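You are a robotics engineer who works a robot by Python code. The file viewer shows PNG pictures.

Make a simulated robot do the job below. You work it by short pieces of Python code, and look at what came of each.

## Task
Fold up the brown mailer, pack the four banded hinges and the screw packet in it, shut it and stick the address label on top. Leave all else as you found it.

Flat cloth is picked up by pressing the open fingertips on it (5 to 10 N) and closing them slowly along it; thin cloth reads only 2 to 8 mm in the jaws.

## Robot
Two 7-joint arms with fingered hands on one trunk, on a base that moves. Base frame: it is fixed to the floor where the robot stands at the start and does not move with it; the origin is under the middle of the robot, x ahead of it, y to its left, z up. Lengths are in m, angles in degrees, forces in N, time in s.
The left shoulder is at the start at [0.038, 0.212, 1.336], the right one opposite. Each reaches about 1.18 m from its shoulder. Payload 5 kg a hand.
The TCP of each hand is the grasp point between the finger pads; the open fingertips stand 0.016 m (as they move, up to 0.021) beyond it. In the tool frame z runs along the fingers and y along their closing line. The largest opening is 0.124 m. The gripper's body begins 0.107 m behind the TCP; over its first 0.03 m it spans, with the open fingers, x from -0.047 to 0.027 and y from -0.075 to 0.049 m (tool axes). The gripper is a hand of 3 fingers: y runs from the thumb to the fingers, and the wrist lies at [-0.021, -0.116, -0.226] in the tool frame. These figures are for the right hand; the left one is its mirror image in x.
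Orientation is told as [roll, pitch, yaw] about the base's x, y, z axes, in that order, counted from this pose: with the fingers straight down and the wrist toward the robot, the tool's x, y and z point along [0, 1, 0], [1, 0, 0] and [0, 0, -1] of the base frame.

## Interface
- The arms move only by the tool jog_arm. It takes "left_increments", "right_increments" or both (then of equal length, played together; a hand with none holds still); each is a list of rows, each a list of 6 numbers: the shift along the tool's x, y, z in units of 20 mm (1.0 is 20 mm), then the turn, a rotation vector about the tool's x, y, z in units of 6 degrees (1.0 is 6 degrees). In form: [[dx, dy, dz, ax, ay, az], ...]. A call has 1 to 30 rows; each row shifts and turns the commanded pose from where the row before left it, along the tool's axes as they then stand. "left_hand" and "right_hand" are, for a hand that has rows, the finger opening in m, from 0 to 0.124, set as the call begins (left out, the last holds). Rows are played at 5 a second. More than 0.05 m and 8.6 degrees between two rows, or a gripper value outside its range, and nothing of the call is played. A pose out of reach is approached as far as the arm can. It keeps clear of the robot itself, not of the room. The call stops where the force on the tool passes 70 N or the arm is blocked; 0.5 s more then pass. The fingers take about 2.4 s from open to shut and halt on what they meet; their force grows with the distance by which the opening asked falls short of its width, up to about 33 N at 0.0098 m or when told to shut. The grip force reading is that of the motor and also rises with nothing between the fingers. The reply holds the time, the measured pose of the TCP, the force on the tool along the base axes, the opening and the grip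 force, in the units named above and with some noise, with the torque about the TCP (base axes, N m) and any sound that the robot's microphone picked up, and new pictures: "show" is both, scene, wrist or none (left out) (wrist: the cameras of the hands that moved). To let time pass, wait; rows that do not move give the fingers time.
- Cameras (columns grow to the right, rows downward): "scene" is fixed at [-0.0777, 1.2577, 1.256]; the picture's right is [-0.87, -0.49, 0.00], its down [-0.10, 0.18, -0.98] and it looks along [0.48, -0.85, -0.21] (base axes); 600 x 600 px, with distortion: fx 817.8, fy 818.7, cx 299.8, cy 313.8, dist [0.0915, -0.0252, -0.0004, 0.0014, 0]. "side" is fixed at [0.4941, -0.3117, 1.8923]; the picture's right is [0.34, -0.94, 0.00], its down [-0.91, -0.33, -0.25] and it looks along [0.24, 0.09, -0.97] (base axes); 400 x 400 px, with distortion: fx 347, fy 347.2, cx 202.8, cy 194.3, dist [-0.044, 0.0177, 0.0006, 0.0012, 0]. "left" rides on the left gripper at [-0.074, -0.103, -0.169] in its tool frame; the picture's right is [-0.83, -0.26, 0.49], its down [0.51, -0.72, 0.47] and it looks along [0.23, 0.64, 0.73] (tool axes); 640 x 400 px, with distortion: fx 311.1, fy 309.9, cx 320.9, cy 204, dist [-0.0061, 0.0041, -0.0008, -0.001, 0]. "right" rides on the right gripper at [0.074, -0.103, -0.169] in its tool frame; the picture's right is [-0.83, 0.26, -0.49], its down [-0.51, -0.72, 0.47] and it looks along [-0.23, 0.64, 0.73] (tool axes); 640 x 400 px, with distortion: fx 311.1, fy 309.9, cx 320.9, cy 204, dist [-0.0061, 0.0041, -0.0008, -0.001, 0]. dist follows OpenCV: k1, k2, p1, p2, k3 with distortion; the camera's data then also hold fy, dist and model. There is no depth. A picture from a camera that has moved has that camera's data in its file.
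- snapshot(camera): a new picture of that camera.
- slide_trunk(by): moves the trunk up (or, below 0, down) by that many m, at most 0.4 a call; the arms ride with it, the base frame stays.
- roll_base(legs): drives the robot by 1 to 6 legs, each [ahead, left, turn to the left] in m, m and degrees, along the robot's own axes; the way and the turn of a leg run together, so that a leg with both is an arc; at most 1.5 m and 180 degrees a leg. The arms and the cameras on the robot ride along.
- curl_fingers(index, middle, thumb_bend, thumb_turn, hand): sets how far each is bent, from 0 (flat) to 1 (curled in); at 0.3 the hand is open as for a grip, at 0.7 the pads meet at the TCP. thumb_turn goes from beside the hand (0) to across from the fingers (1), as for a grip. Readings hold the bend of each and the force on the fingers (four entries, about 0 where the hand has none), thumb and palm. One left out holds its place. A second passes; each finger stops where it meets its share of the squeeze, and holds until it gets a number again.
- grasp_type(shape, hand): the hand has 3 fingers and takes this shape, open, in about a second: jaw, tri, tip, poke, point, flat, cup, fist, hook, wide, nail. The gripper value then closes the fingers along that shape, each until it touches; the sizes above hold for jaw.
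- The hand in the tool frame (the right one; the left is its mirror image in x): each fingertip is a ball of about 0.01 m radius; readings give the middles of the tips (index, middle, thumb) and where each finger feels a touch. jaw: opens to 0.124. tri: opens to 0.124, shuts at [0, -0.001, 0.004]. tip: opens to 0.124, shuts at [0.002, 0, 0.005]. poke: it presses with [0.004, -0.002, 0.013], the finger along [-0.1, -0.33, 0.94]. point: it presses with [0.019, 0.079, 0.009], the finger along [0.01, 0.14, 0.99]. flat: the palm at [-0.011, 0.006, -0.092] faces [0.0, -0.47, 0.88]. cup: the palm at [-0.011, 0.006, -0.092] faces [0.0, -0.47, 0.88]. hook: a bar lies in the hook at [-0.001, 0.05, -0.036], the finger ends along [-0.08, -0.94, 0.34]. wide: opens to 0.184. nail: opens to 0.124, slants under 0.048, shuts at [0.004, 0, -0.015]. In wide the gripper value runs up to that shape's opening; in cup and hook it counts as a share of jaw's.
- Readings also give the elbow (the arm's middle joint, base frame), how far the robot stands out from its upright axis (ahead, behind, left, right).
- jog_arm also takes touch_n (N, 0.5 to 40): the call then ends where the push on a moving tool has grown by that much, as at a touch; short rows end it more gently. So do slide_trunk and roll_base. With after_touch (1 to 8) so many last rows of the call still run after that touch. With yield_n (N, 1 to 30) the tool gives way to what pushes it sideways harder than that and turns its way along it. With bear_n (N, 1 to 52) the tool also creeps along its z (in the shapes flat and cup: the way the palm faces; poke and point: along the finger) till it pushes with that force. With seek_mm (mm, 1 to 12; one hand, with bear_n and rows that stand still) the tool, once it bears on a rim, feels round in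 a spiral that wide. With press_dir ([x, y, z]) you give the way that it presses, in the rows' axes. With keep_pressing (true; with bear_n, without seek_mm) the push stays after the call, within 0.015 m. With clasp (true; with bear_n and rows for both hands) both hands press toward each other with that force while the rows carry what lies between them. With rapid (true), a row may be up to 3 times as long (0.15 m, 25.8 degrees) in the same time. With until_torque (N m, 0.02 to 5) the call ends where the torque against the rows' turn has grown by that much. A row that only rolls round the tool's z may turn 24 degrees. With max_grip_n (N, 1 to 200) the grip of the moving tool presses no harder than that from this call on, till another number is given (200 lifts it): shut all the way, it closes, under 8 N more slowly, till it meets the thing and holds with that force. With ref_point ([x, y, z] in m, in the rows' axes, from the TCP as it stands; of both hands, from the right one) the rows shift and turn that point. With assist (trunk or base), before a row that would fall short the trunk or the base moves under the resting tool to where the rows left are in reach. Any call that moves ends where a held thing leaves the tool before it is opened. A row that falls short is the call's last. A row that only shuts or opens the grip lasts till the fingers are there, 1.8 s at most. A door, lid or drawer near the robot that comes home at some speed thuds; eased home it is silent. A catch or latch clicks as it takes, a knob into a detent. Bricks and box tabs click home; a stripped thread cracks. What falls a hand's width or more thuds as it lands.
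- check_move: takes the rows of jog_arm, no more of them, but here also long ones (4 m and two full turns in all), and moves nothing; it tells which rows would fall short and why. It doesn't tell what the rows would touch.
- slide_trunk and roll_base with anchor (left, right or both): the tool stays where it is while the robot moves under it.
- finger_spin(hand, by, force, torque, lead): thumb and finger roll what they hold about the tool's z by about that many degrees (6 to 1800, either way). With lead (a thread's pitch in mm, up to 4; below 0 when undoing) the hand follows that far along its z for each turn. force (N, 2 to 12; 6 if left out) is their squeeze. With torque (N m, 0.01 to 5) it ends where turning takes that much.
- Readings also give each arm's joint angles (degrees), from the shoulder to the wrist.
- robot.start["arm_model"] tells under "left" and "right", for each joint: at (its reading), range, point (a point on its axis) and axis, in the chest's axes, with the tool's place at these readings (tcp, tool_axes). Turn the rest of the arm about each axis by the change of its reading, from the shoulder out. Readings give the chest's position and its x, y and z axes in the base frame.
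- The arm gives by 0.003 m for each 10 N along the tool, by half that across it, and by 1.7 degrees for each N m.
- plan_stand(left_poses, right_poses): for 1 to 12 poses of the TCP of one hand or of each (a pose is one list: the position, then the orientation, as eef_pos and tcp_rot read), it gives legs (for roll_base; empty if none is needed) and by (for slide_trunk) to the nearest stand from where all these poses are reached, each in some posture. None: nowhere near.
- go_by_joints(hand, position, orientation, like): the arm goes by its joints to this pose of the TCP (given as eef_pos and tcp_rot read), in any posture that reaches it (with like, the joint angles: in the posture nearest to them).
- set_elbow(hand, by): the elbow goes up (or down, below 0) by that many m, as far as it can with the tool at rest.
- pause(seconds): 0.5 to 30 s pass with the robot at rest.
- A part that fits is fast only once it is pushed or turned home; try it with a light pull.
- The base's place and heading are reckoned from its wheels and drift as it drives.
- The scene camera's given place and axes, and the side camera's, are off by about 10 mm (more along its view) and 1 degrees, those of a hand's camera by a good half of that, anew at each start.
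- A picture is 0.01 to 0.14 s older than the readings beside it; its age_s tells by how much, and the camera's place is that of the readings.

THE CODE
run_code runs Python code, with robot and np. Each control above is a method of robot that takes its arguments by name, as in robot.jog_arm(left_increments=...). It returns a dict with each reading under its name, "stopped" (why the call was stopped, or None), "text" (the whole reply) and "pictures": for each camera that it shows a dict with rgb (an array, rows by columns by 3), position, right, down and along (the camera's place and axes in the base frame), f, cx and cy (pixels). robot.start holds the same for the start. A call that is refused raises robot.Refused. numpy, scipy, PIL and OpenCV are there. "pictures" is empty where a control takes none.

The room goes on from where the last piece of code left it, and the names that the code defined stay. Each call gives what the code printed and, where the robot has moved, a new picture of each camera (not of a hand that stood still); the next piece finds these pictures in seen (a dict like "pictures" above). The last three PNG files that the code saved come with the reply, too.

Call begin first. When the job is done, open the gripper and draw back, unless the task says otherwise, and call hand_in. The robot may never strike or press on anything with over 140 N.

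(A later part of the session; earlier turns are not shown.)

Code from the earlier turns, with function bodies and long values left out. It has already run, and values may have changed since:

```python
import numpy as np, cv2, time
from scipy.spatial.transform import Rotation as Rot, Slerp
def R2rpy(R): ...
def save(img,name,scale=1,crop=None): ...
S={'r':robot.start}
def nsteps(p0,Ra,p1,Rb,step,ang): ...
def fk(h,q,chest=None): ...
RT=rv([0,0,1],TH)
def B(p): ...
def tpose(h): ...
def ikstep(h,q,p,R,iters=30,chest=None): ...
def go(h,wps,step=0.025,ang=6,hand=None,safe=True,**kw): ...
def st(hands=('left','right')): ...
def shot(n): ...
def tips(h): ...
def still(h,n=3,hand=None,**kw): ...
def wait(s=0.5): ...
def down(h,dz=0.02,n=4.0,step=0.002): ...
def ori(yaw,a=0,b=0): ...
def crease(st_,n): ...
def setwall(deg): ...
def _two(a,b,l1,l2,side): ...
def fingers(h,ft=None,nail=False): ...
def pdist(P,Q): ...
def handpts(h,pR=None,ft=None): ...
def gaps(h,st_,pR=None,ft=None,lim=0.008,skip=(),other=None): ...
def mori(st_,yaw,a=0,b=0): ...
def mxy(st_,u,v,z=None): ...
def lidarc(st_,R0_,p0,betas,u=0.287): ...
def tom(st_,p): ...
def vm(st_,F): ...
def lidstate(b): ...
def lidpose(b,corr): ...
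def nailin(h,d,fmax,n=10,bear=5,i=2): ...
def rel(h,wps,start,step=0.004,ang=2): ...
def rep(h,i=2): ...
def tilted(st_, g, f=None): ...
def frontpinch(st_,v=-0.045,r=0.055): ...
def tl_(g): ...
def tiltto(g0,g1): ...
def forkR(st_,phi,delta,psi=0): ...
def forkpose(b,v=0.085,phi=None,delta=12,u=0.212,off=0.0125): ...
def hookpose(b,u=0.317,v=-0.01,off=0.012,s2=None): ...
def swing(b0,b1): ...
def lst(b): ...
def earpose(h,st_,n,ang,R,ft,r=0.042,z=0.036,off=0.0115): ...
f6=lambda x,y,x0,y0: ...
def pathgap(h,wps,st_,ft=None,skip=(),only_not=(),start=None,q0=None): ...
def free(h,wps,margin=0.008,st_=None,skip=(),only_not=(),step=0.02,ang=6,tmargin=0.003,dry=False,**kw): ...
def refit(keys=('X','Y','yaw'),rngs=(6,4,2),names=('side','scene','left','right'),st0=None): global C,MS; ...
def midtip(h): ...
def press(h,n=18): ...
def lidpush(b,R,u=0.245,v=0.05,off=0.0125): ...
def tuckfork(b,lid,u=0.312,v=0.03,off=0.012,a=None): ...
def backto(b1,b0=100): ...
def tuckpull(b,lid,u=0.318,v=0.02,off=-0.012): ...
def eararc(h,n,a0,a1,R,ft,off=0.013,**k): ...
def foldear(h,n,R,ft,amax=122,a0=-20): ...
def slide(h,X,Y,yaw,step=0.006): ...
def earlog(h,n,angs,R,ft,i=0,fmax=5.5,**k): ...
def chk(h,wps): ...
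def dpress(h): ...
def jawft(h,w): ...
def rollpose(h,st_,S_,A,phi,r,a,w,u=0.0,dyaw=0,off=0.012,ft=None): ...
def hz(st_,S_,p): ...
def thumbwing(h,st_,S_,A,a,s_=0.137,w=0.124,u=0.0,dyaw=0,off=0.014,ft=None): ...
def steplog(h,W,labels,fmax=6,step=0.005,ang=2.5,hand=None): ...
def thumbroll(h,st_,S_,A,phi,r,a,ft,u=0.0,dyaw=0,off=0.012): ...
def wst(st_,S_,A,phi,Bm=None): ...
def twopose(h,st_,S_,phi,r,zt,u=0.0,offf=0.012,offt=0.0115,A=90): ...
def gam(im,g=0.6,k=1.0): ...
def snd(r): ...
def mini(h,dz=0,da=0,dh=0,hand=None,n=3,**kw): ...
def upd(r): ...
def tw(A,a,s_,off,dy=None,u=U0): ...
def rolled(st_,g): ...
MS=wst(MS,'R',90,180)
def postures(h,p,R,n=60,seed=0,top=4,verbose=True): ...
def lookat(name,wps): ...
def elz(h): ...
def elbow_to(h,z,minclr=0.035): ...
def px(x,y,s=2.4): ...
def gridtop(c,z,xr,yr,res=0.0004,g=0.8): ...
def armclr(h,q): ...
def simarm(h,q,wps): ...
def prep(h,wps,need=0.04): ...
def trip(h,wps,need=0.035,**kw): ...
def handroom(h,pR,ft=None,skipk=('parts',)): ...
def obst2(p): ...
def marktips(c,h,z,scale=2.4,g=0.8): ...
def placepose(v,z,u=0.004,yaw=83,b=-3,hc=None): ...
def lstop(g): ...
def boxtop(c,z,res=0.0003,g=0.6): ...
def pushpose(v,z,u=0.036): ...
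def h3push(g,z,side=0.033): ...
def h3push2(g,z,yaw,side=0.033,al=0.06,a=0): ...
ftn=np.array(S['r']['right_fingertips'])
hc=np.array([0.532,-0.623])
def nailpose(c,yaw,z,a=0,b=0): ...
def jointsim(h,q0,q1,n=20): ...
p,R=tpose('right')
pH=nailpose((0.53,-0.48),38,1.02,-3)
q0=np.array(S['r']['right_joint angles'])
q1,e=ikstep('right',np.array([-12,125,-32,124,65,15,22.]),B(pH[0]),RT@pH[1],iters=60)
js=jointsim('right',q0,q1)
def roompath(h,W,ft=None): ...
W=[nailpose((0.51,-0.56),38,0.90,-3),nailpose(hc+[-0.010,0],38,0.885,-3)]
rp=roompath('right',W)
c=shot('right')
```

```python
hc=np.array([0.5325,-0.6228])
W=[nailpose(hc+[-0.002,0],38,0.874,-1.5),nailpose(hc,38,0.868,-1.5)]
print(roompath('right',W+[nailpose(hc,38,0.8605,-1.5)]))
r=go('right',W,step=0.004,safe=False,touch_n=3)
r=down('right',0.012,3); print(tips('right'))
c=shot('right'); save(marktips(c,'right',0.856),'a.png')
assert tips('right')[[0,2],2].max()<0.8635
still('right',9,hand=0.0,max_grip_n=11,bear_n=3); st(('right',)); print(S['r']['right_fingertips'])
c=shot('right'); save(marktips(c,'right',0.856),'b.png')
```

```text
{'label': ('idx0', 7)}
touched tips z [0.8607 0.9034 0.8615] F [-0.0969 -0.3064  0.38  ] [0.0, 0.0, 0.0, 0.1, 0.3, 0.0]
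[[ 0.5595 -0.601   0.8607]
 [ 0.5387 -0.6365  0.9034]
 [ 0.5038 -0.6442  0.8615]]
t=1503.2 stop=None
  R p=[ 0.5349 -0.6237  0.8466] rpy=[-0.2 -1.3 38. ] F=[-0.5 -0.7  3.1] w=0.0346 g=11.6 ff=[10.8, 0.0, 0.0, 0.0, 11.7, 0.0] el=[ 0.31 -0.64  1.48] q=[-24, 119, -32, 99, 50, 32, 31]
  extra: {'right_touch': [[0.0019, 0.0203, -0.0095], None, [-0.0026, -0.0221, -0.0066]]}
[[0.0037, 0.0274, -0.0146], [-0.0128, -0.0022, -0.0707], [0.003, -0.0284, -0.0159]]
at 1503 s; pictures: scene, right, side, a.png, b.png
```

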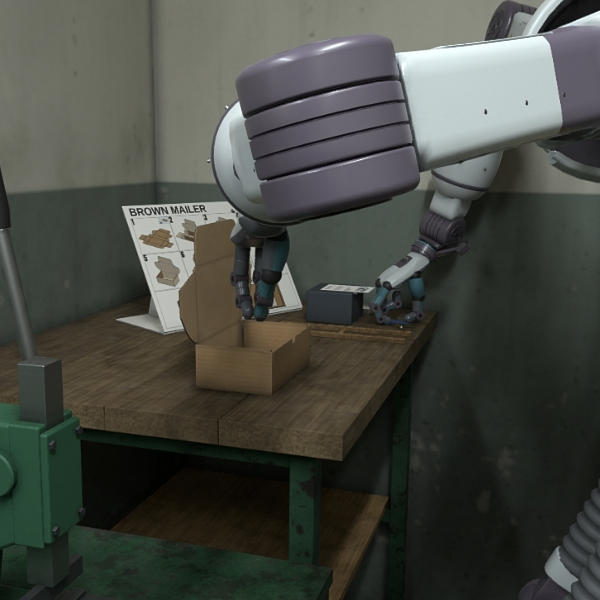

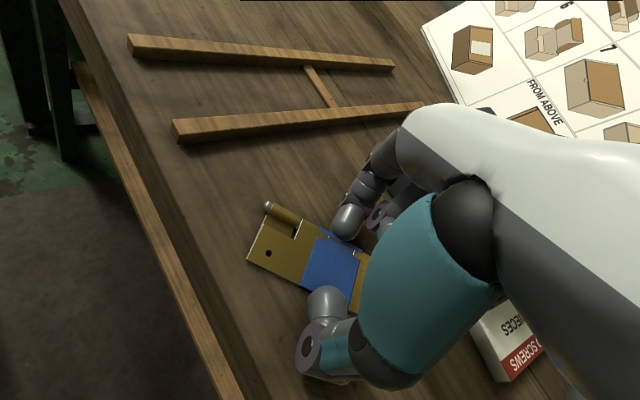

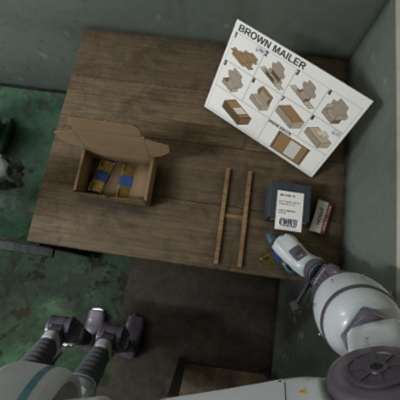

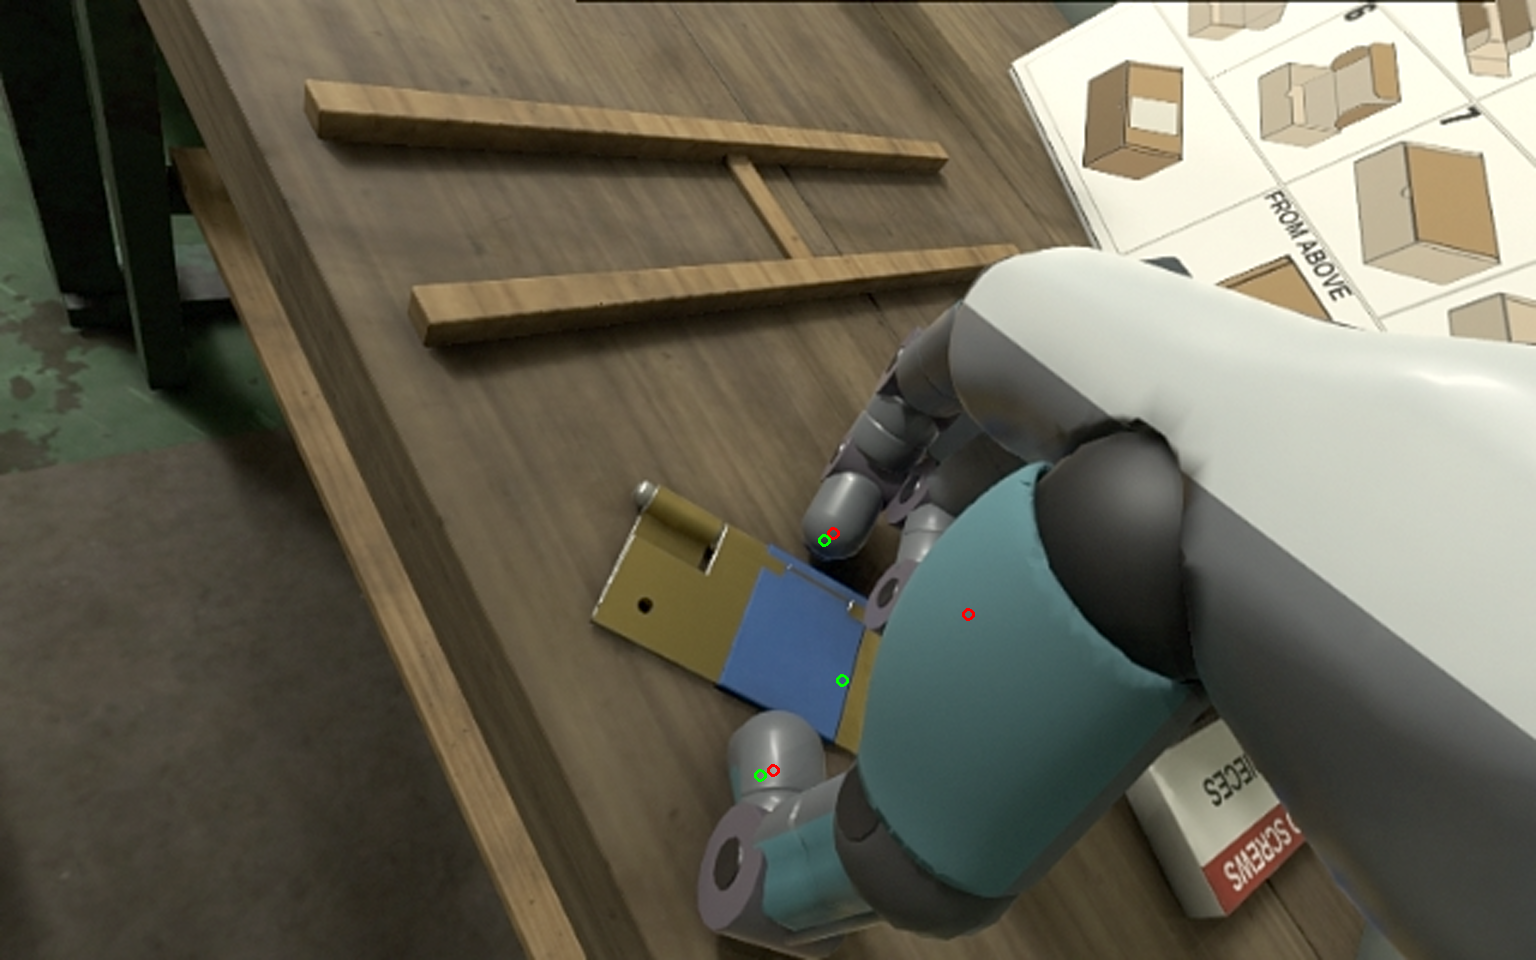

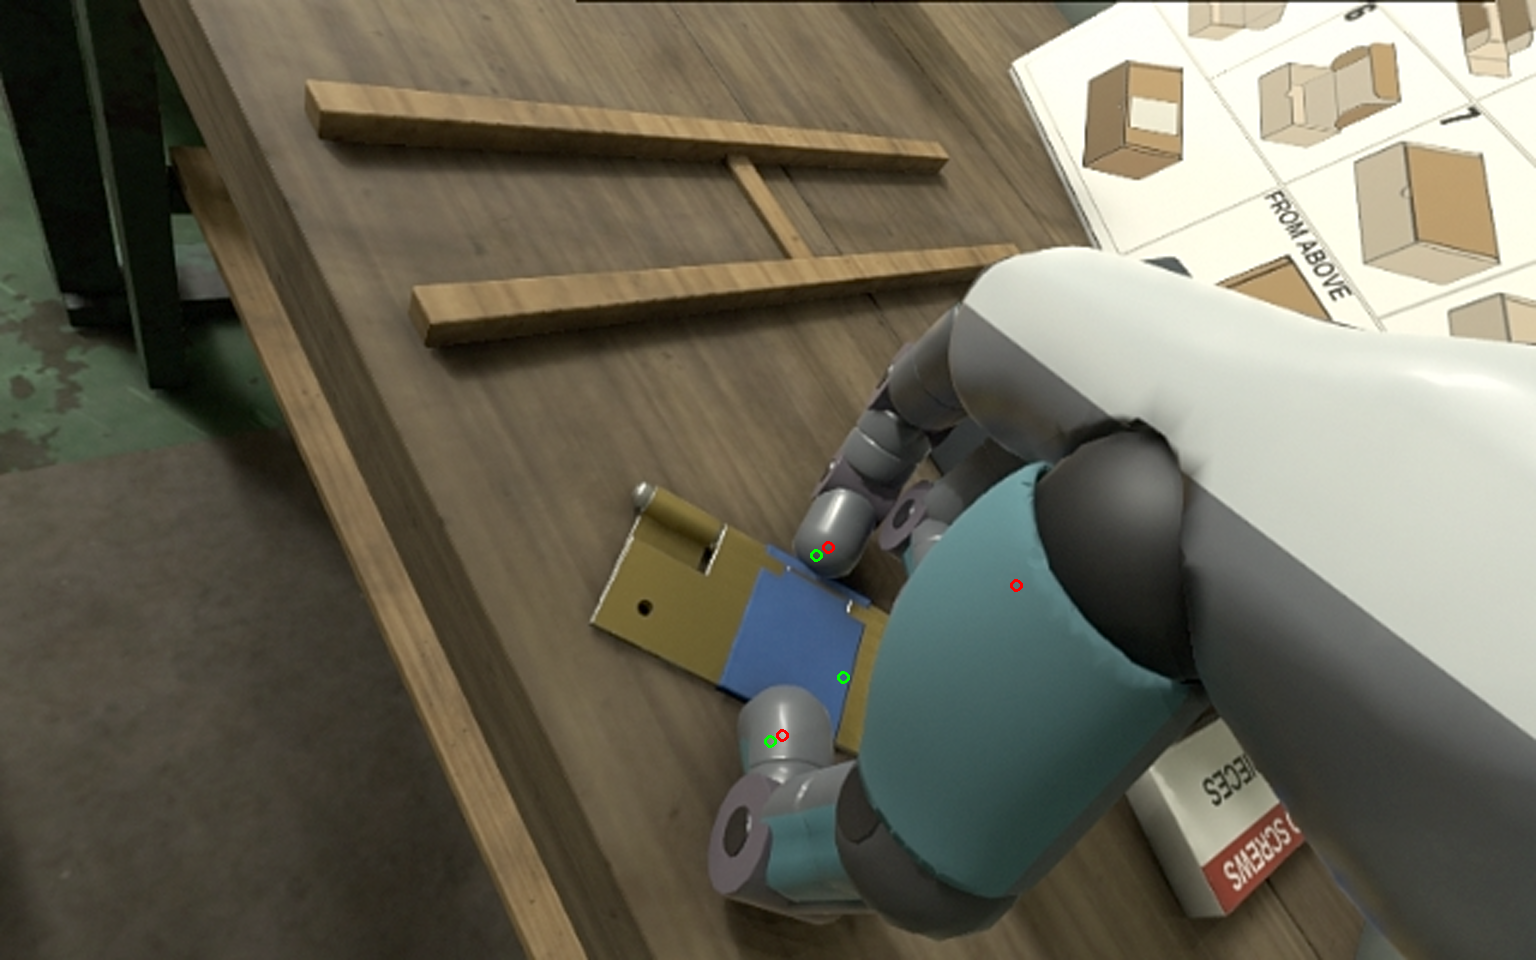

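```python
p,R=tpose('right'); r=go('right',[(p+[-0.001,0,0.008],R)],step=0.004,safe=False); r=go('right',[(p+[-0.010,0.002,0.025],R)],step=0.006,safe=False); wait(0.6); st(('right',))
c=shot('right'); save(marktips(c,'right',0.856),'a.png')
```

```text
t=1506.1 stop=None
  R p=[ 0.5268 -0.6214  0.8708] rpy=[-0.2 -1.3 38.1] F=[ 0.   0.1 -1. ] w=0.0343 g=10.9 ff=[9.6, 0.1, 0.0, 0.0, 9.9, 0.0] el=[ 0.3  -0.62  1.51] q=[-19, 121, -36, 102, 51, 33, 31]
  extra: {'right_touch': [[0.002, 0.0206, -0.0098], None, [-0.0028, -0.0222, -0.0064]]}
at 1506 s; pictures: scene, right, side, a.png
```

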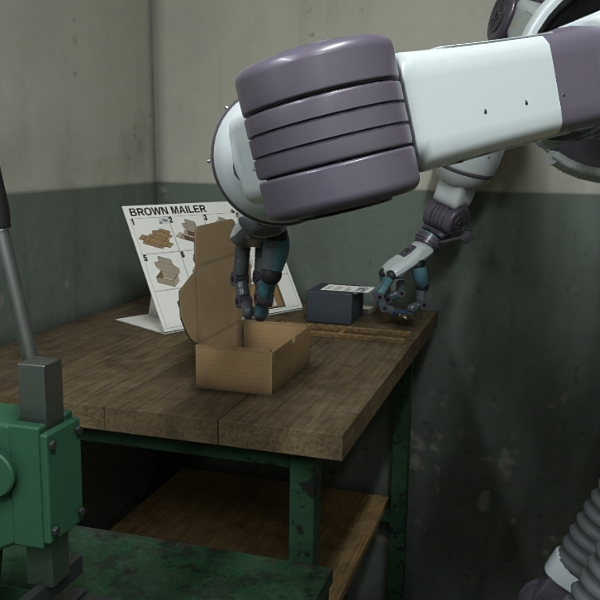

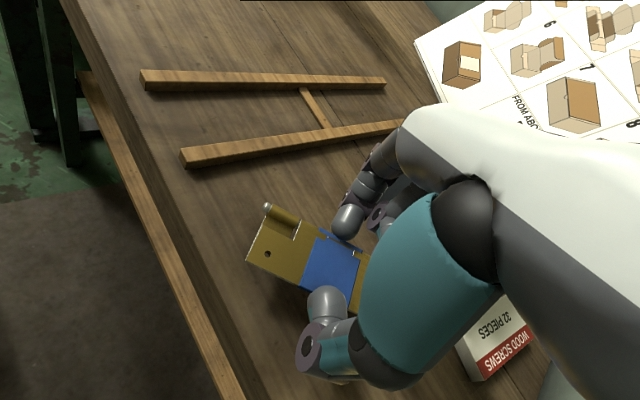

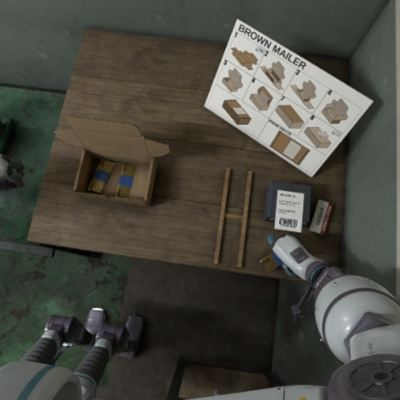

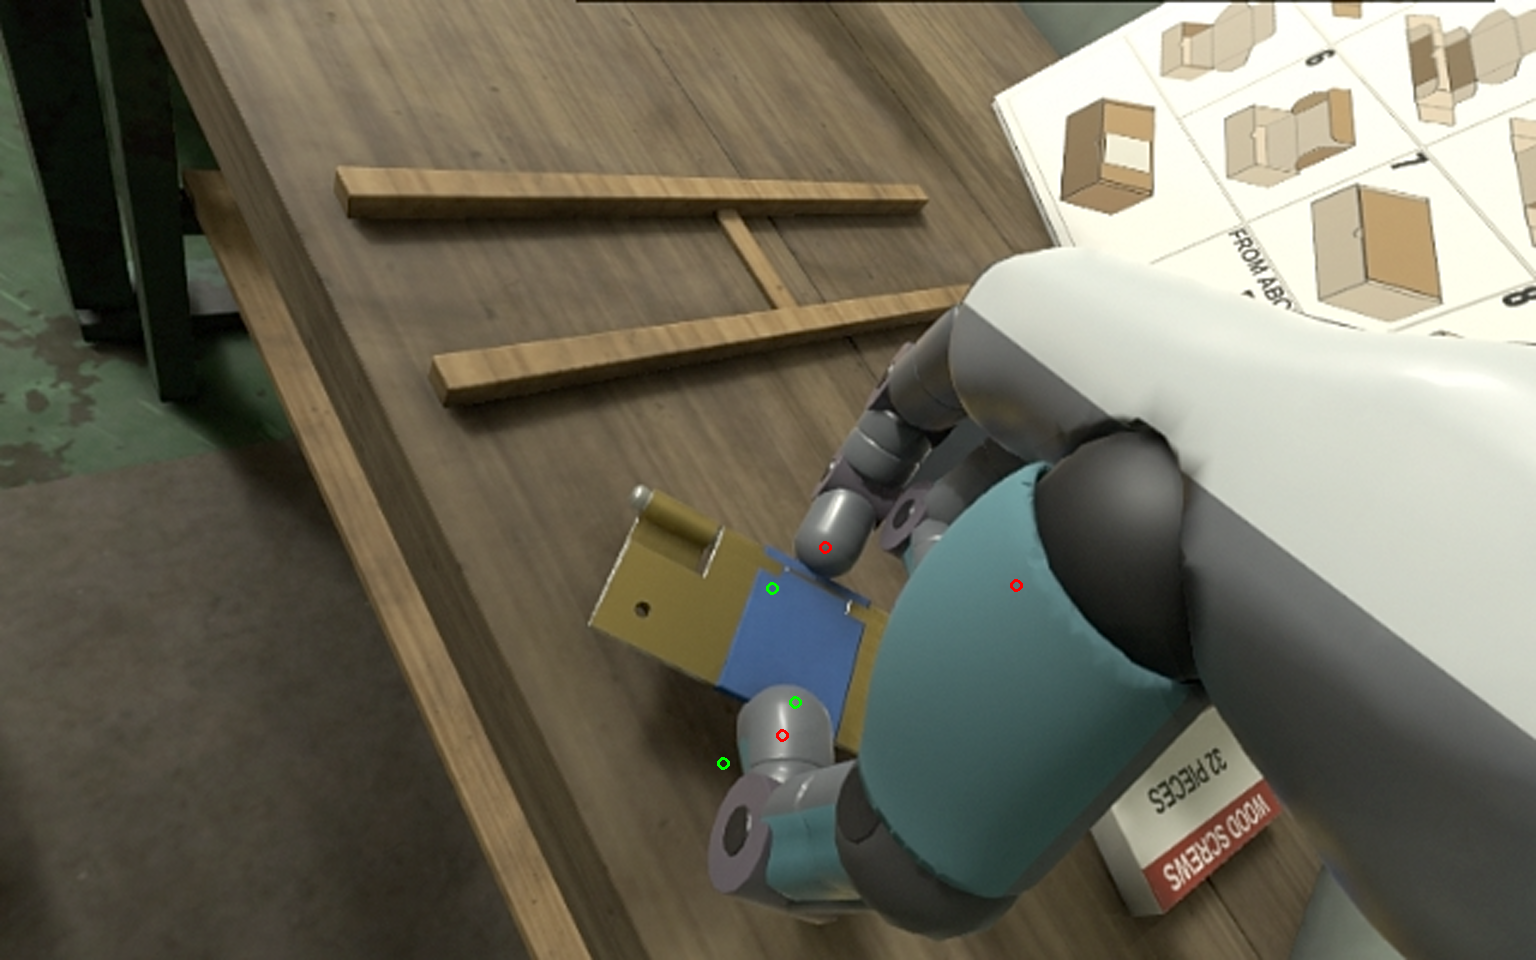

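```python
HC=np.array([0.002,-0.001,-0.008])
W=[(np.array([0.53,-0.56,0.885]),ori(38,-1.5)),(np.array([0.57,-0.42,0.90]),ori(38,-1.5)),(np.array([0.63,-0.32,0.955]),ori(60,-1.5,-2)),(np.array([0.67,-0.24,0.965]),ori(80,-1.5,-3)),placepose(-0.013,0.11,u=0.004,yaw=85)]
rp=roompath('right',W[:2]); print(rp); assert all(v[1]>6 for v in rp.values())
trip('right',W,need=0.03,tmargin=-0.02,step=0.014,ang=4); st(('right',))
c=shot('right'); save(marktips(c,'right',0.862),'a.png')
for z in (0.06,0.04,0.02,0.014): print(z,gaps('right',MS,placepose(-0.013,z,u=0.004,yaw=85),lim=0.012),gaps('right',MS,placepose(-0.013,z,u=0.004,yaw=85),ft=ftn,lim=0.012))
```

```text
{'label': ('idx1', 17)}
prep dz 0.00 clr 0.044 marg 25 err 0.0000
prep dz -0.06 clr 0.084 marg 17 err 0.0000
prep dz -0.09 clr 0.089 marg 12 err 0.0000
t=1520.7 stop=None
  R p=[ 0.6934 -0.1192  0.9566] rpy=[-3.2 -0.3 85. ] F=[-0.2  0.4 -0.5] w=0.0341 g=11.7 ff=[9.5, 0.0, 0.1, 0.1, 9.6, 0.0] el=[ 0.48 -0.53  1.44] q=[-53, 134, 42, 113, -54, 23, 126]
  extra: {'right_touch': [[0.0003, 0.0203, -0.0093], None, [-0.0019, -0.0211, -0.0058]]}
0.06 {} {}
0.04 {} {}
0.02 {} {'innerR': ('thb1', 11)}
0.014 {'floor': ('idxtip', 8)} {'floor': ('idxtip', 8), 'innerR': ('thb1', 11)}
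at 1521 s; pictures: scene, right, side, a.png
```

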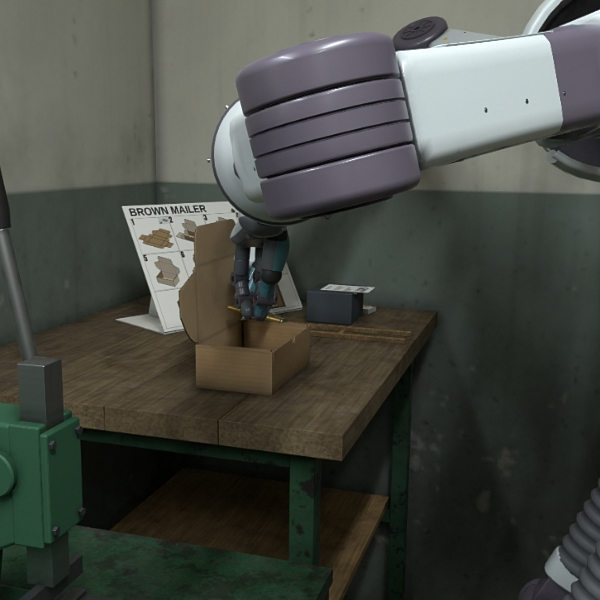

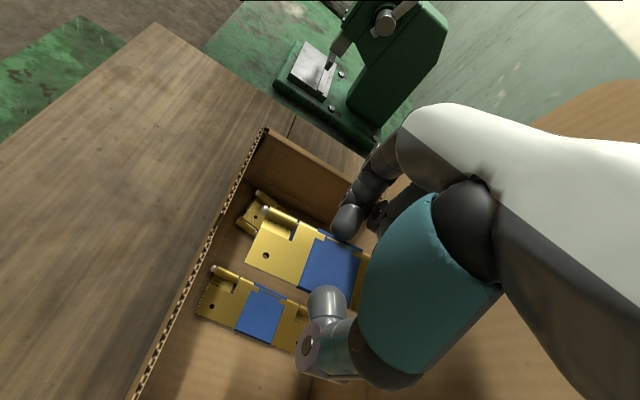

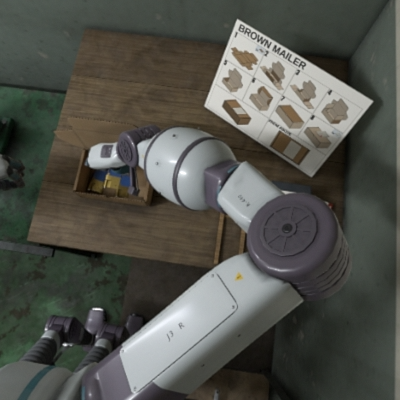

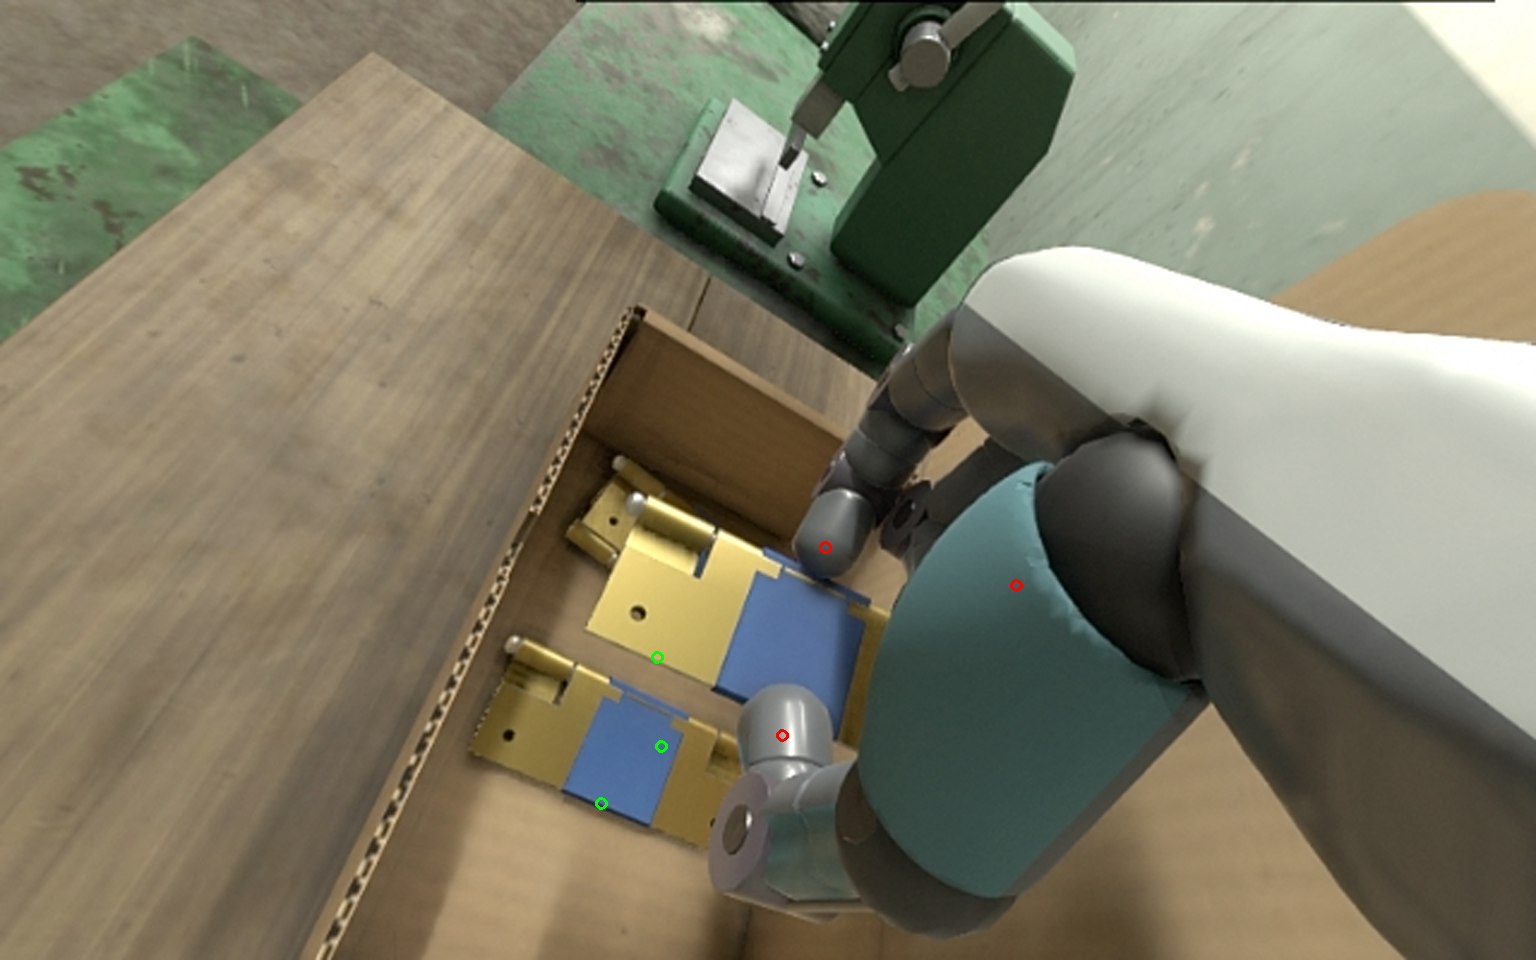

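```python
free('right',[placepose(-0.018,0.06,u=0.004,yaw=86),placepose(-0.018,0.035,u=0.004,yaw=86)],margin=0.003,step=0.008)
r=go('right',[placepose(-0.018,0.022,u=0.004,yaw=86)],step=0.004,touch_n=2.5)
r=down('right',0.014,2.5); st(('right',)); print(np.round([tom(MS,t) for t in tips('right')],4))
c=shot('right'); save(marktips(c,'right',0.862),'a.png')
```

```text
touched tips z [0.8707 0.9282 0.8726] F [-0.4013  0.1788  0.09  ] [10.7, 0.1, 0.0, 0.0, 10.3, 0.1]
t=1527.0 stop=None
  R p=[ 0.695  -0.1243  0.8569] rpy=[-3.2 -0.1 85.8] F=[-0.4  0.2  0.1] w=0.0341 g=11.3 ff=[10.7, 0.1, 0.0, 0.0, 10.3, 0.1] el=[ 0.51 -0.52  1.37] q=[-64, 136, 43, 107, -55, 19, 120]
  extra: {'right_touch': [[0.0007, 0.0206, -0.0091], None, [-0.0016, -0.0215, -0.0058]]}
[[ 0.0035  0.0102  0.0187]
 [ 0.0151 -0.0203  0.0762]
 [ 0.0006 -0.0454  0.0206]]
at 1527 s; pictures: scene, right, side, a.png
```

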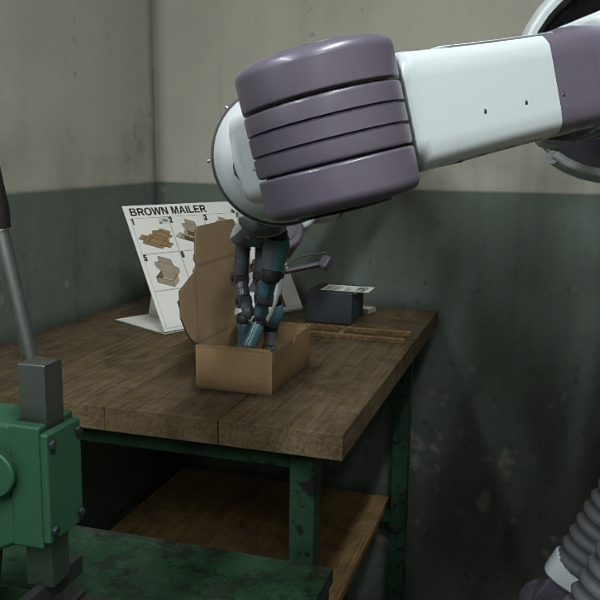

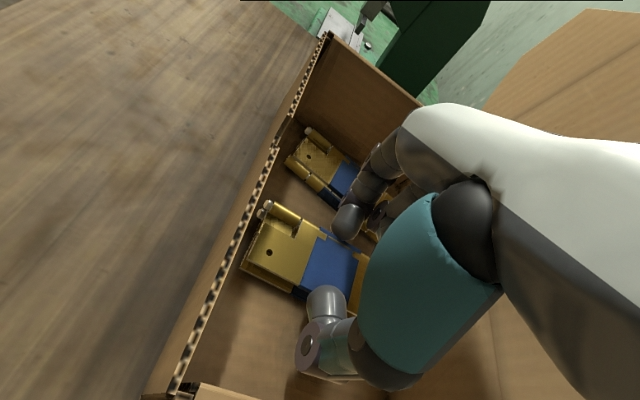

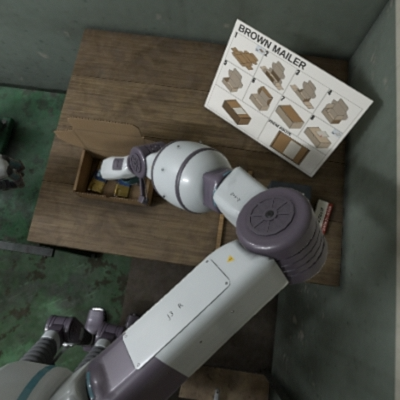

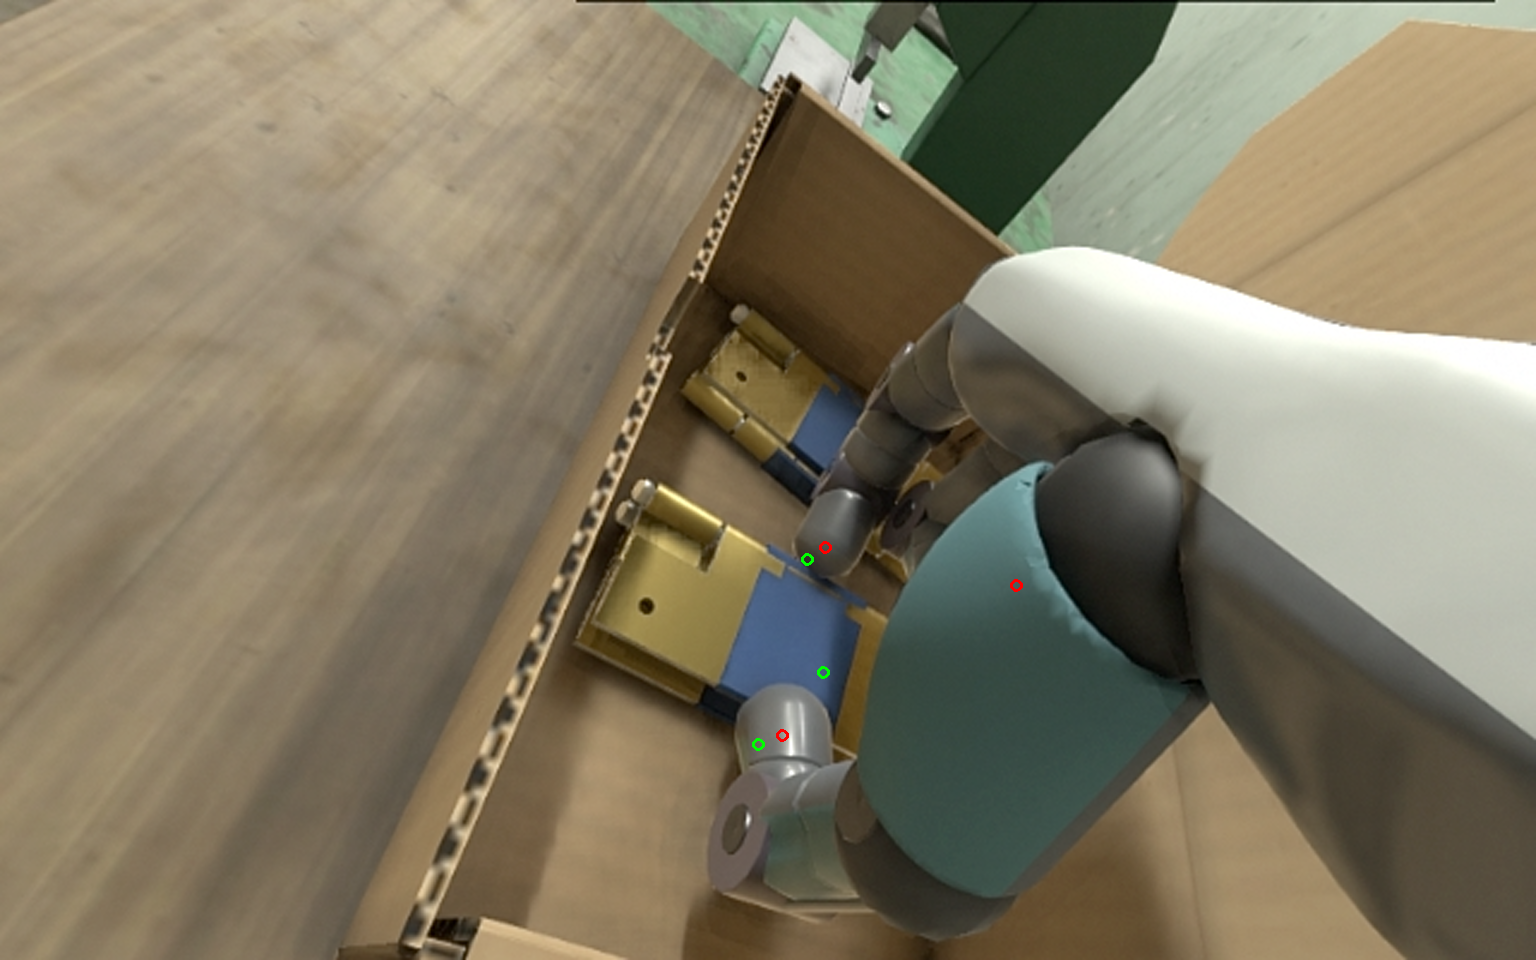

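```python
still('right',6,hand=0.047); st(('right',)); print(gaps('right',MS))
p,R=tpose('right'); r=go('right',[(p+[0,0,0.02],R)],step=0.005,safe=False)
free('right',[(p+[0,0,0.11],R)],margin=0.002,step=0.012)
c=shot('right'); save(boxtop(c,0.014),'a.png')
trip('right',[(np.array([0.66,-0.30,0.98]),ori(72,0,-3))],tmargin=-0.01,step=0.02,ang=5)
upd(robot.grasp_type(shape='jaw',hand='right')); still('right',8,hand=0.0,max_grip_n=8); st(('right',))
c=shot('side'); save(gridtop(c,0.868,(0.45,0.82),(-0.83,-0.50)),'b.png')
```

```text
t=1529.1 stop=None
  R p=[ 0.6952 -0.1242  0.8568] rpy=[-3.2 -0.1 85.8] F=[-0.2 -0.1 -0.1] w=0.0474 g=0.1 ff=[0.0, 0.1, 0.0, 0.1, 0.0, 0.0] el=[ 0.51 -0.52  1.37] q=[-64, 136, 43, 107, -55, 19, 121]
{'floor': ('idxtip', 6), 'innerR': ('thb1', 8)}
t=1541.2 stop=None
  R p=[ 0.6612 -0.2994  0.9789] rpy=[-2.9 -0.2 72.4] F=[-0.   0.1 -0.1] w=0.0002 g=7.8 ff=[0.0, 0.0, 0.0, 0.0, 0.0, 0.0] el=[ 0.32 -0.64  1.42] q=[-40, 112, 32, 116, -58, 31, 125]
at 1541 s; pictures: scene, right, side, a.png, b.png
```

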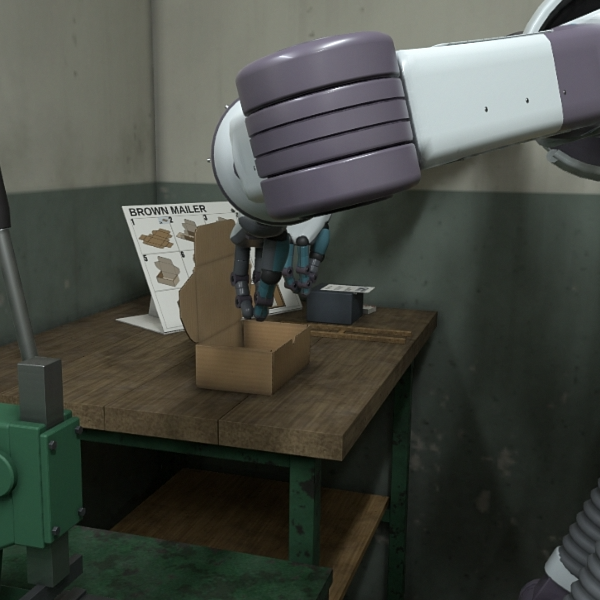

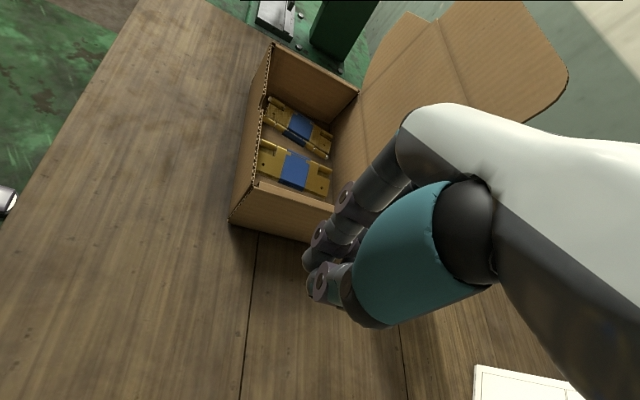

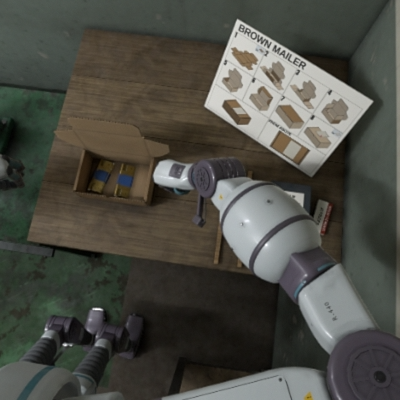

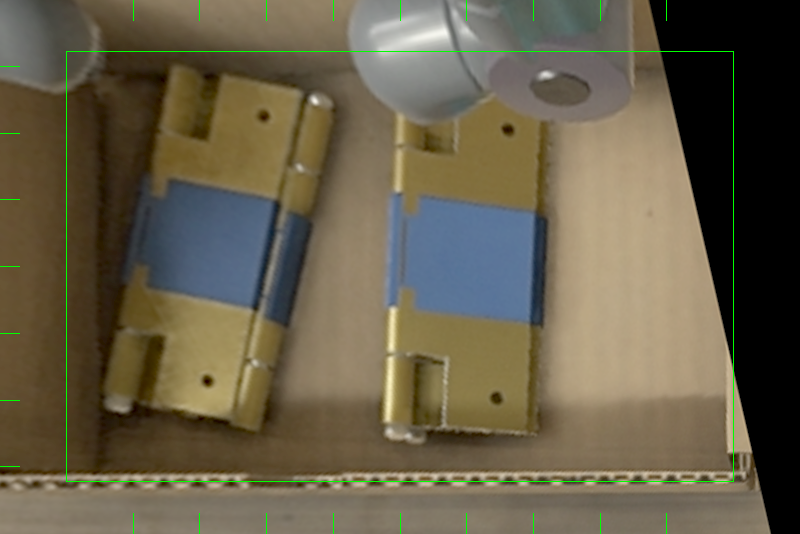

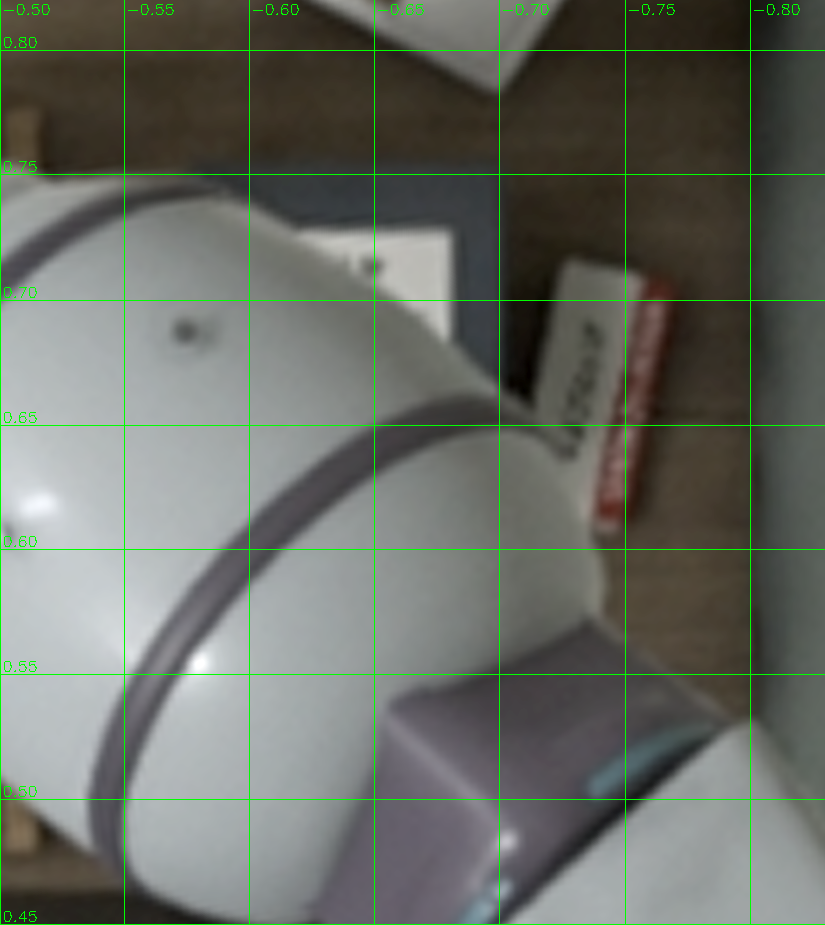

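```python
pc=np.array([0.663,-0.739]); ftw=jawft('right',0.124)
def pkpose(z,yaw=-12.5,b=-12,a=0,c=None):
    c=pc if c is None else c; R=ori(yaw,a,b); return np.array([c[0],c[1],z])-R@np.array([-0.002,0,0.004]),R
for b in (-8,-14,-20):
    pR=pkpose(0.866,b=b); print(b,handroom('right',pR,ft=ftw),np.round(ftw@pR[1].T+pR[0],3).tolist()); postures('right',*pR,n=30,top=2)
```

```text
-8 {'disp': ('thb1', 16)} [[0.735, -0.745, 0.864], [0.73, -0.768, 0.867], [0.593, -0.721, 0.867]]
  clr 0.053 ('fore', 'wall') marg 25 q=[-30, 121, -18, 93, -20, -11, 147] el=[ 0.34 -0.62  1.48]
  clr 0.053 ('fore', 'wall') marg 25 q=[-30, 122, -18, 93, -20, -11, 147] el=[ 0.34 -0.62  1.48]
-14 {'disp': ('thb1', 9)} [[0.735, -0.745, 0.863], [0.73, -0.768, 0.868], [0.593, -0.721, 0.866]]
  clr 0.070 ('fore', 'wall') marg 25 q=[-31, 122, -16, 95, 2, -17, 122] el=[ 0.34 -0.62  1.48]
  clr 0.070 ('fore', 'wall') marg 26 q=[-30, 121, -16, 95, 3, -17, 121] el=[ 0.34 -0.62  1.48]
-20 {'disp': ('thb1', 2), 'label': ('thb0', 16)} [[0.735, -0.746, 0.862], [0.73, -0.768, 0.87], [0.593, -0.721, 0.866]]
  clr 0.082 ('upper', 'rack') marg 26 q=[-31, 121, -13, 97, 13, -24, 107] el=[ 0.34 -0.62  1.47]
  clr 0.084 ('upper', 'rack') marg 25 q=[-32, 122, -14, 97, 10, -24, 111] el=[ 0.35 -0.61  1.48]
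at 1541 s; pictures: none, as the robot has not moved
```

```python
still('right',2,hand=0.124)
W=[(np.array([0.66,-0.42,1.0]),ori(40,0,-5)),(np.array([0.66,-0.54,1.0]),ori(10,0,-8)),(np.array([0.66,-0.65,0.99]),ori(-8,0,-8)),pkpose(0.975,b=-8)]
print(roompath('right',W,ft=ftw))
trip('right',W,need=0.035,tmargin=0.0,step=0.02,ang=5); st(('right',))
c=shot('right'); save(marktips(c,'right',0.868),'a.png'); save(gridtop(c,0.868,(0.56,0.78),(-0.82,-0.64),res=0.0003),'b.png'); cpk1=c
```

```text
{}
prep dz 0.03 clr 0.070 marg 23 err 0.0002
t=1554.8 stop=None
  R p=[ 0.6643 -0.7371  0.98  ] rpy=[ -8.3  -0.1 -12.7] F=[ 0.9  0.7 -0.2] w=0.1191 g=0.0 ff=[0.1, 0.0, 0.0, 0.1, 0.0, 0.0] el=[ 0.32 -0.59  1.56] q=[-14, 128, -29, 98, -13, -6, 143]
at 1555 s; pictures: scene, right, side, a.png, b.png
```

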